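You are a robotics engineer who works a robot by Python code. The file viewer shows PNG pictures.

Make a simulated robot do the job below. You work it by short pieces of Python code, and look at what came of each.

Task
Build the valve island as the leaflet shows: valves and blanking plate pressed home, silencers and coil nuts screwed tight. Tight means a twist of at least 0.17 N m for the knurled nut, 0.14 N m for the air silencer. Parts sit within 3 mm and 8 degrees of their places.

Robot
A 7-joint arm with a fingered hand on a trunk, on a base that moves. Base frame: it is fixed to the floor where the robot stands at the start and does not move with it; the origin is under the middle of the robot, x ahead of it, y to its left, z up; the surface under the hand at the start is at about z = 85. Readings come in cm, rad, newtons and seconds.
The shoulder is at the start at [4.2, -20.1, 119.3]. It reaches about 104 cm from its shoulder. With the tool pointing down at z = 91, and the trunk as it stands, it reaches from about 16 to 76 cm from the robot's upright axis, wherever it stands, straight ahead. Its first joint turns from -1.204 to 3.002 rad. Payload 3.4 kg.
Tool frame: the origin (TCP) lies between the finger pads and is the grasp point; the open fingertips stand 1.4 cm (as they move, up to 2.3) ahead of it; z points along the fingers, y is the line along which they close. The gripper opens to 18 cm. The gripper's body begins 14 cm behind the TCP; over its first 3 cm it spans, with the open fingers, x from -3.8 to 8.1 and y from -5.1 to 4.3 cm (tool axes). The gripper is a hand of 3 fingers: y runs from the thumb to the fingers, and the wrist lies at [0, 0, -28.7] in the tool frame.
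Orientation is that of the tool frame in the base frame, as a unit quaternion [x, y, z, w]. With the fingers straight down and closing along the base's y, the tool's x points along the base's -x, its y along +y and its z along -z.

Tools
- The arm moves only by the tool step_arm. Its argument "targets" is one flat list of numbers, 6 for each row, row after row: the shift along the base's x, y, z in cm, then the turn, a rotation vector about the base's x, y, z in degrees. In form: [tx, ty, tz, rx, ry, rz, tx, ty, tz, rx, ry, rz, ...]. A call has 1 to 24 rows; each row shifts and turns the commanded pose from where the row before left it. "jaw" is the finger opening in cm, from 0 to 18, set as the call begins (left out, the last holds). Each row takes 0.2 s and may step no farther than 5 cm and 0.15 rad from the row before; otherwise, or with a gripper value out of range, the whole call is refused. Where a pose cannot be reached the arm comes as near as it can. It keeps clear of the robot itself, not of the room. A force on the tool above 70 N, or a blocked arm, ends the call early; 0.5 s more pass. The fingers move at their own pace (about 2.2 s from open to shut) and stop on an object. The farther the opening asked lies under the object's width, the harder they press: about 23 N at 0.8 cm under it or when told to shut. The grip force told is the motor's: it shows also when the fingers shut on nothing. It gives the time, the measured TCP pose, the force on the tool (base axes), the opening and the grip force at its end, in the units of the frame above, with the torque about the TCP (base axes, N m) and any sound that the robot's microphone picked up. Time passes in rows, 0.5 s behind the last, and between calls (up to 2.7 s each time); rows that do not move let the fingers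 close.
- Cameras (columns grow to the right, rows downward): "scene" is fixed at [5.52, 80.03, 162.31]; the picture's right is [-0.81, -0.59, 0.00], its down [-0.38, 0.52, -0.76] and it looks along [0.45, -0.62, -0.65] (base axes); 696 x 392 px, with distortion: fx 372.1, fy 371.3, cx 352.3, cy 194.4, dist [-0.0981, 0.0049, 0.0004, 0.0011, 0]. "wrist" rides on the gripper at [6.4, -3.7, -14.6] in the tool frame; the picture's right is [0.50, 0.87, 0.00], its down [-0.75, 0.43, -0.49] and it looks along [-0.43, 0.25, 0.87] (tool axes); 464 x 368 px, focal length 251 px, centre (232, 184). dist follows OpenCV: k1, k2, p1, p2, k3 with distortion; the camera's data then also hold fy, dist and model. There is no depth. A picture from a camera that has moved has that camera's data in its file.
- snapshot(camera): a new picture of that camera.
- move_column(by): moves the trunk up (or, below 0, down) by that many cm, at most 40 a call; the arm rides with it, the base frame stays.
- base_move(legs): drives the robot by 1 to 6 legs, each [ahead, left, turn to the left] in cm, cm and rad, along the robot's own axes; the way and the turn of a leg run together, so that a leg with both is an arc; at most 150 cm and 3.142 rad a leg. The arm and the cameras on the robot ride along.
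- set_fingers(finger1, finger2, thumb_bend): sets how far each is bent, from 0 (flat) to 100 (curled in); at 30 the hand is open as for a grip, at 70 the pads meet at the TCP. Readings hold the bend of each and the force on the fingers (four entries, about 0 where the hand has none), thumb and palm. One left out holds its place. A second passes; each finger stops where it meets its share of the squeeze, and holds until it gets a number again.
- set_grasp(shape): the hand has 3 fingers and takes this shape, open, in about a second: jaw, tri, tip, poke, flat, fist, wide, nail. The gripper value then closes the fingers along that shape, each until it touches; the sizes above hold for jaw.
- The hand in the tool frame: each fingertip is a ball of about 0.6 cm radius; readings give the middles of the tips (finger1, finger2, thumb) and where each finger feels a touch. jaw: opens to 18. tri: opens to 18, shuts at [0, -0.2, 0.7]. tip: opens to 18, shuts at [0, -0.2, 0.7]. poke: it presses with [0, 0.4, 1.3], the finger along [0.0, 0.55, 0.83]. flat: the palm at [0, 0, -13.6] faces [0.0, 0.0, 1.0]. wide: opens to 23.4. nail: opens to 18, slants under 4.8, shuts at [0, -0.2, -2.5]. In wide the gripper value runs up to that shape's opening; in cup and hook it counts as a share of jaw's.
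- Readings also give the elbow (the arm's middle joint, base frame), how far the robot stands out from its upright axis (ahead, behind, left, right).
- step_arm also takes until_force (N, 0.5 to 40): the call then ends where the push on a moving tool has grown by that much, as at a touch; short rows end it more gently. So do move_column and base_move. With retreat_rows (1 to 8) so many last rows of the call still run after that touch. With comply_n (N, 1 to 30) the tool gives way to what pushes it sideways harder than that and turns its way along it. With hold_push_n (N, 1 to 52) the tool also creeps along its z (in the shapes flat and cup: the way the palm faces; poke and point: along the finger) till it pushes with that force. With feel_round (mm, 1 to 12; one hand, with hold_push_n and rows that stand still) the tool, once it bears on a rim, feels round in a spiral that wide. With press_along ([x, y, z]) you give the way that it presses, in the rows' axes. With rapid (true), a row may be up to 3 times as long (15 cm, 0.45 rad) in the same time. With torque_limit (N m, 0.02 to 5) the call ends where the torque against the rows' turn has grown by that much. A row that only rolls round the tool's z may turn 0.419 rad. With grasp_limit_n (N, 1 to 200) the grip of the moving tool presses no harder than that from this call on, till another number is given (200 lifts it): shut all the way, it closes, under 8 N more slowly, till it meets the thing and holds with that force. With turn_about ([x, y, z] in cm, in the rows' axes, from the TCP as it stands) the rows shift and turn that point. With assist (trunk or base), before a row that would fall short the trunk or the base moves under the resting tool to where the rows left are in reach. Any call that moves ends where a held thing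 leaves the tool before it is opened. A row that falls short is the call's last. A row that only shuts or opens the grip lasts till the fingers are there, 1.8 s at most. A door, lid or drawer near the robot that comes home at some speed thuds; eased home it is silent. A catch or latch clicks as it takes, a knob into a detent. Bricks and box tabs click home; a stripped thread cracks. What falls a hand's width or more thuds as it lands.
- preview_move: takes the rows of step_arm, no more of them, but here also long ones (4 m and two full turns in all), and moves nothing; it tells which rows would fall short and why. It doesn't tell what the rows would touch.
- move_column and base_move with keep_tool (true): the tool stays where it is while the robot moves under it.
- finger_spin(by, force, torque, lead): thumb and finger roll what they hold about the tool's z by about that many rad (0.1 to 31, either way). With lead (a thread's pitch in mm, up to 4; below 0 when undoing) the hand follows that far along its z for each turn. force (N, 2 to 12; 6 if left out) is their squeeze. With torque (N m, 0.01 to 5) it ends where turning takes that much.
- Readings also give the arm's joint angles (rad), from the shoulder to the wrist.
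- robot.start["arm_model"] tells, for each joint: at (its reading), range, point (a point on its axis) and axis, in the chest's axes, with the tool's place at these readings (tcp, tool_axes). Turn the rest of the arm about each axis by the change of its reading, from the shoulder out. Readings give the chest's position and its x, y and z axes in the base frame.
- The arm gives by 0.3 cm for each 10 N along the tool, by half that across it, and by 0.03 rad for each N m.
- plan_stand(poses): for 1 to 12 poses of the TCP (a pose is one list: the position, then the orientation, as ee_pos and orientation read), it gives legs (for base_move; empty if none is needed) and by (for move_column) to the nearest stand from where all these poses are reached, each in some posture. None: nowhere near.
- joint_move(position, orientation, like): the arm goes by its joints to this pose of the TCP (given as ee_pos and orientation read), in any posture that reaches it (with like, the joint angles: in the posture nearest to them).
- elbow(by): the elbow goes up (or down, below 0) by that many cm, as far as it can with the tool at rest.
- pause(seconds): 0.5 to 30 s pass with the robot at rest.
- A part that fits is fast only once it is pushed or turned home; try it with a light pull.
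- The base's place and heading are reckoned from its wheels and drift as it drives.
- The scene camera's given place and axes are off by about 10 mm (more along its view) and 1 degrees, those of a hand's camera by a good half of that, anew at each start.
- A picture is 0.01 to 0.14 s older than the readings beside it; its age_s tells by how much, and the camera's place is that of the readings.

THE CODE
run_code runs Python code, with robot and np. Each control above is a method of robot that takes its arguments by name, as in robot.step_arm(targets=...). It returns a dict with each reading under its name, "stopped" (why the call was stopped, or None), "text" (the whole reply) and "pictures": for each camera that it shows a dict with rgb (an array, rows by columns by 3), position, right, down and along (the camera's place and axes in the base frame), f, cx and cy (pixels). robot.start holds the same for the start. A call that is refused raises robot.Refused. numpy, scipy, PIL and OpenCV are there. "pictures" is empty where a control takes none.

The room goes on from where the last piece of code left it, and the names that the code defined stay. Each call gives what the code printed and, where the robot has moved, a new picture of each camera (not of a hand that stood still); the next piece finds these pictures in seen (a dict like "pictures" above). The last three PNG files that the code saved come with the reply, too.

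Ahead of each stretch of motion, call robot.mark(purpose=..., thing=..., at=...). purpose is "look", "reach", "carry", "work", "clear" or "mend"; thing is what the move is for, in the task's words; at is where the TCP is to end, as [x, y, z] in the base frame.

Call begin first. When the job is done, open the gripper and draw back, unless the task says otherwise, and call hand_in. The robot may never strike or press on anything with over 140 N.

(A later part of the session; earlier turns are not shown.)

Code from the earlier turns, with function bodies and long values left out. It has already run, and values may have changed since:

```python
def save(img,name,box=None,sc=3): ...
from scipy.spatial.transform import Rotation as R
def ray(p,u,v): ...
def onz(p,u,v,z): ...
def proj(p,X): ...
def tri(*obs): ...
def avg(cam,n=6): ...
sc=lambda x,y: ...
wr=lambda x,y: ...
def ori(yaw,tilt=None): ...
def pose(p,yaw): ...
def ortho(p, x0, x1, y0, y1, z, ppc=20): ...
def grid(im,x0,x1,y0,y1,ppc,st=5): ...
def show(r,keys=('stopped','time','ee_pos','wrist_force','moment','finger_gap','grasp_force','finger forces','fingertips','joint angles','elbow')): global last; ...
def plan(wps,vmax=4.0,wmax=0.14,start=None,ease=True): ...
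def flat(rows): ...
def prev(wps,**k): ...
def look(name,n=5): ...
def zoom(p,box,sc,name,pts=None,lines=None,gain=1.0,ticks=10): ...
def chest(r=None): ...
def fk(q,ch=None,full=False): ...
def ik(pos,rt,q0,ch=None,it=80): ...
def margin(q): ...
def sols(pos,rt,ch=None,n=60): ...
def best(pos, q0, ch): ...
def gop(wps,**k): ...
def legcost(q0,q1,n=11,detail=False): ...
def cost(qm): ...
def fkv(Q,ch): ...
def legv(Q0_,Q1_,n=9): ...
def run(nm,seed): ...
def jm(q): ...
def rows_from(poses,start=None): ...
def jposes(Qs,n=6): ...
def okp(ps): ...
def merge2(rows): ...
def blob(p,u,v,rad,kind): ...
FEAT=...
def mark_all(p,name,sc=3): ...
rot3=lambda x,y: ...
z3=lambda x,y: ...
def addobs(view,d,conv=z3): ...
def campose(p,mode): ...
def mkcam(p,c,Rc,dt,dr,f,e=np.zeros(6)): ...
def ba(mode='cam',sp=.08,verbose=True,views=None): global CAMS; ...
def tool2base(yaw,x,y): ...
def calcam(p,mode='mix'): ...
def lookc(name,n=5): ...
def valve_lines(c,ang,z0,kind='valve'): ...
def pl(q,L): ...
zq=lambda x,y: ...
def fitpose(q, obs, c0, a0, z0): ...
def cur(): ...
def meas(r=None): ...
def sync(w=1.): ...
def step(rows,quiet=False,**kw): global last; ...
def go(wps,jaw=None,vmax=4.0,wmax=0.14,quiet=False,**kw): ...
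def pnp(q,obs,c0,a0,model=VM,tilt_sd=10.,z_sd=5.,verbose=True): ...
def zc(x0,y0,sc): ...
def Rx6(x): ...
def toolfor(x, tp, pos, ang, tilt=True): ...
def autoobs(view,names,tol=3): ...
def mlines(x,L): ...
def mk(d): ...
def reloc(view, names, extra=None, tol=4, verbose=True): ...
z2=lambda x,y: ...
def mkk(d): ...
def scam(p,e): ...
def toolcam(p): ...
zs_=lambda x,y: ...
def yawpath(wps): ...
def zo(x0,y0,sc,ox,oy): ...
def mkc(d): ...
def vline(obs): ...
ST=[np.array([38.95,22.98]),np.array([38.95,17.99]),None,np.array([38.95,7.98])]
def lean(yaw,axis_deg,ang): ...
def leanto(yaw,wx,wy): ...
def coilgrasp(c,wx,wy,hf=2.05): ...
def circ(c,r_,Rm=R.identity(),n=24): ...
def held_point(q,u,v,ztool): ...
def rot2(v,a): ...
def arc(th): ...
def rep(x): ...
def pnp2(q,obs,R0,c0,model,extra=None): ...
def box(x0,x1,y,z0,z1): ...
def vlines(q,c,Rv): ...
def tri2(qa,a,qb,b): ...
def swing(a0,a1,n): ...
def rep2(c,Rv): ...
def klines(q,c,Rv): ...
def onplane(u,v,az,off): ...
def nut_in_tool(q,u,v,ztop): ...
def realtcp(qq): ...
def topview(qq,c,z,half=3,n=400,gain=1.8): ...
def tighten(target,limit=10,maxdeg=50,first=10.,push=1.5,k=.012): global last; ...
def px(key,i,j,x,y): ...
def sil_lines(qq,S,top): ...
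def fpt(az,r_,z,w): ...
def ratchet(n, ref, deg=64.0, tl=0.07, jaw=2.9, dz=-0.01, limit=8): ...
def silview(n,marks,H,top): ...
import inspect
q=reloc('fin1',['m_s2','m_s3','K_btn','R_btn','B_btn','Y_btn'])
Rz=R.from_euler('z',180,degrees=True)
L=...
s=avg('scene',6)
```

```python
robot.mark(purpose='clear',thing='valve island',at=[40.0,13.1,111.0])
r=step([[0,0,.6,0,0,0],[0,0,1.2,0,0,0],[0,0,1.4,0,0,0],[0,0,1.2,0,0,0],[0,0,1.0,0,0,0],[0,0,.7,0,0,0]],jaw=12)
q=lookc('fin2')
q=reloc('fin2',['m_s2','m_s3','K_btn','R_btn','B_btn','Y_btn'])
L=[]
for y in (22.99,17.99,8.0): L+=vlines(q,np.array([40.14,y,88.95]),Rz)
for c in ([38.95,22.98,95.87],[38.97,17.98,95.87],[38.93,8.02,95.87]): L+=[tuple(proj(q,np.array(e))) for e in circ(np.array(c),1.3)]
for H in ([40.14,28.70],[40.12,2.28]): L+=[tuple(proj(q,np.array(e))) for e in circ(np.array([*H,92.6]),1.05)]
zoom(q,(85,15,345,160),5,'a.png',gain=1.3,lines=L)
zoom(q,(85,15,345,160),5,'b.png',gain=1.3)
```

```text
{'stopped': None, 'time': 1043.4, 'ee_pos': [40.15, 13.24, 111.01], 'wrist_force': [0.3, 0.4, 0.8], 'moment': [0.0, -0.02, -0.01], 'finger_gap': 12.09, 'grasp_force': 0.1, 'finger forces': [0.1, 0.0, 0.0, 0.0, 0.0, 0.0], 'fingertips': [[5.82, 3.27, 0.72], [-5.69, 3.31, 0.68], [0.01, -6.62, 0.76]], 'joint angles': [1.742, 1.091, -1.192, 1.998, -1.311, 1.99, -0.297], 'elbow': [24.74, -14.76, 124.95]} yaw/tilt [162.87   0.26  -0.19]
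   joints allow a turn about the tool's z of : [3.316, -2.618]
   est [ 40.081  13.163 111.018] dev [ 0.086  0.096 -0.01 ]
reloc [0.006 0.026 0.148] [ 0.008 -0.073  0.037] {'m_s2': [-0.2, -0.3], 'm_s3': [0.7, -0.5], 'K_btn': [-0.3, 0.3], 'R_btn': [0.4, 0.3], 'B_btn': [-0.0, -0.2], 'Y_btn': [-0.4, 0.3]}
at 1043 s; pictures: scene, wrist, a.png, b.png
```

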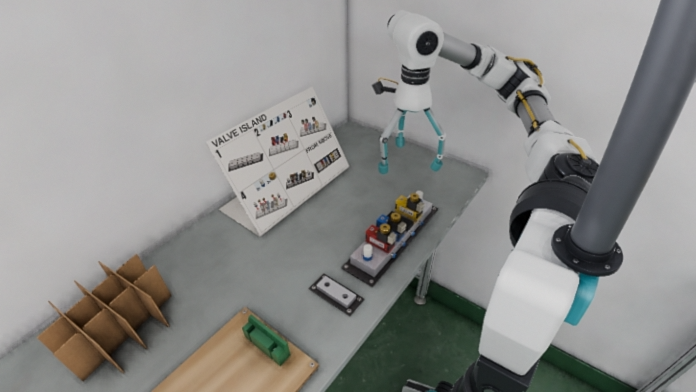

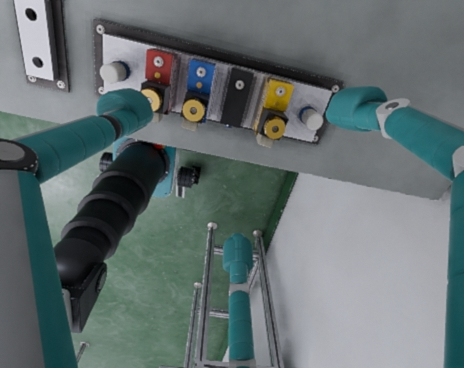

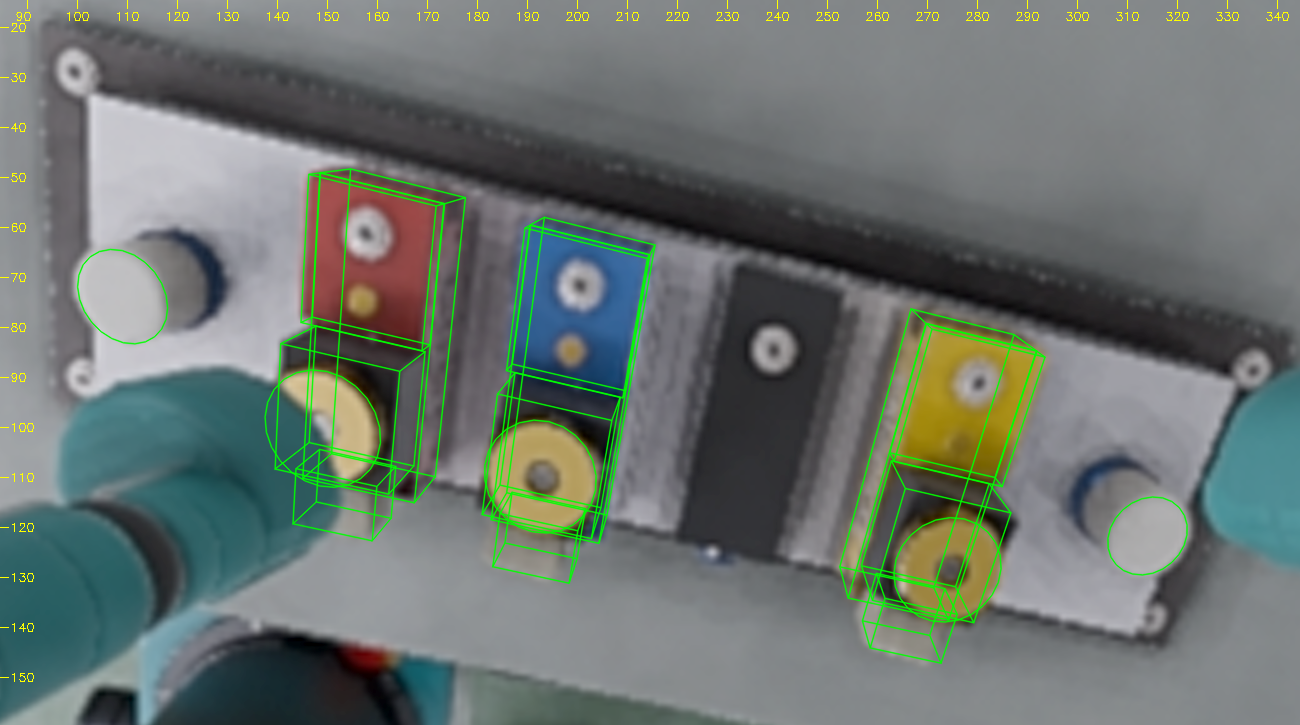

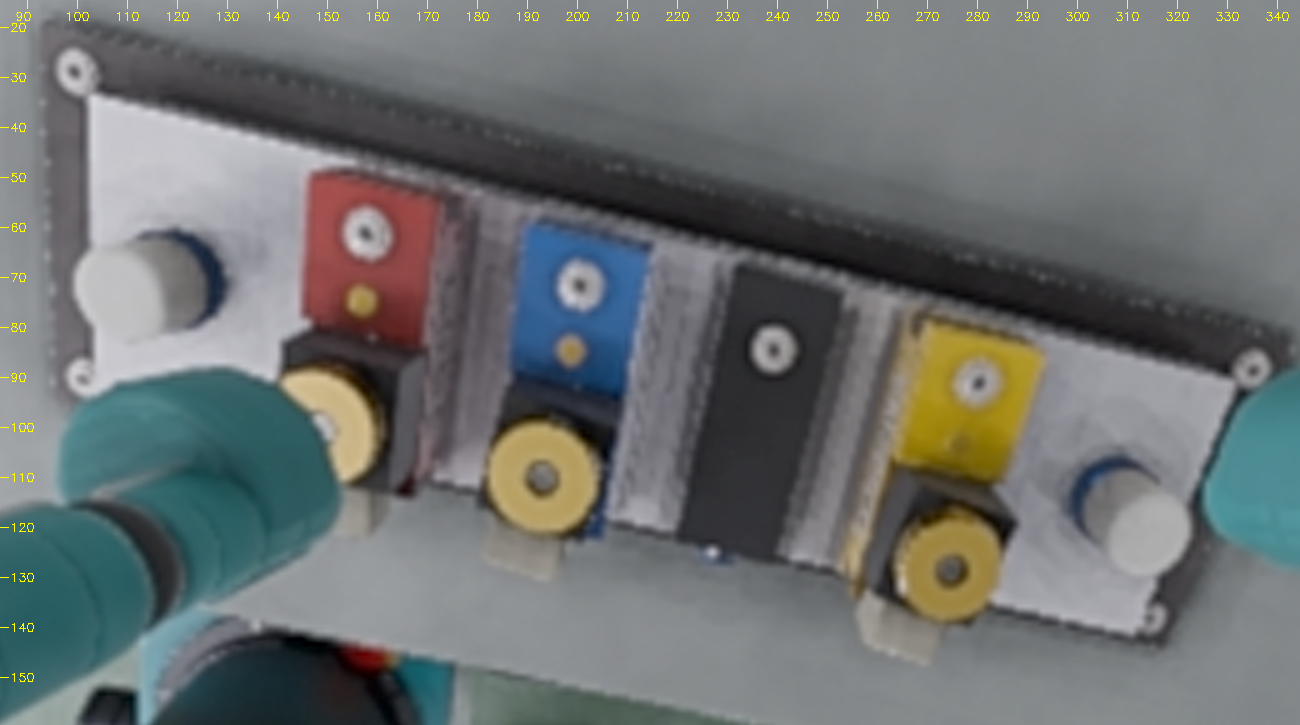

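Request:
hand_in()

```text
Handed in.
```

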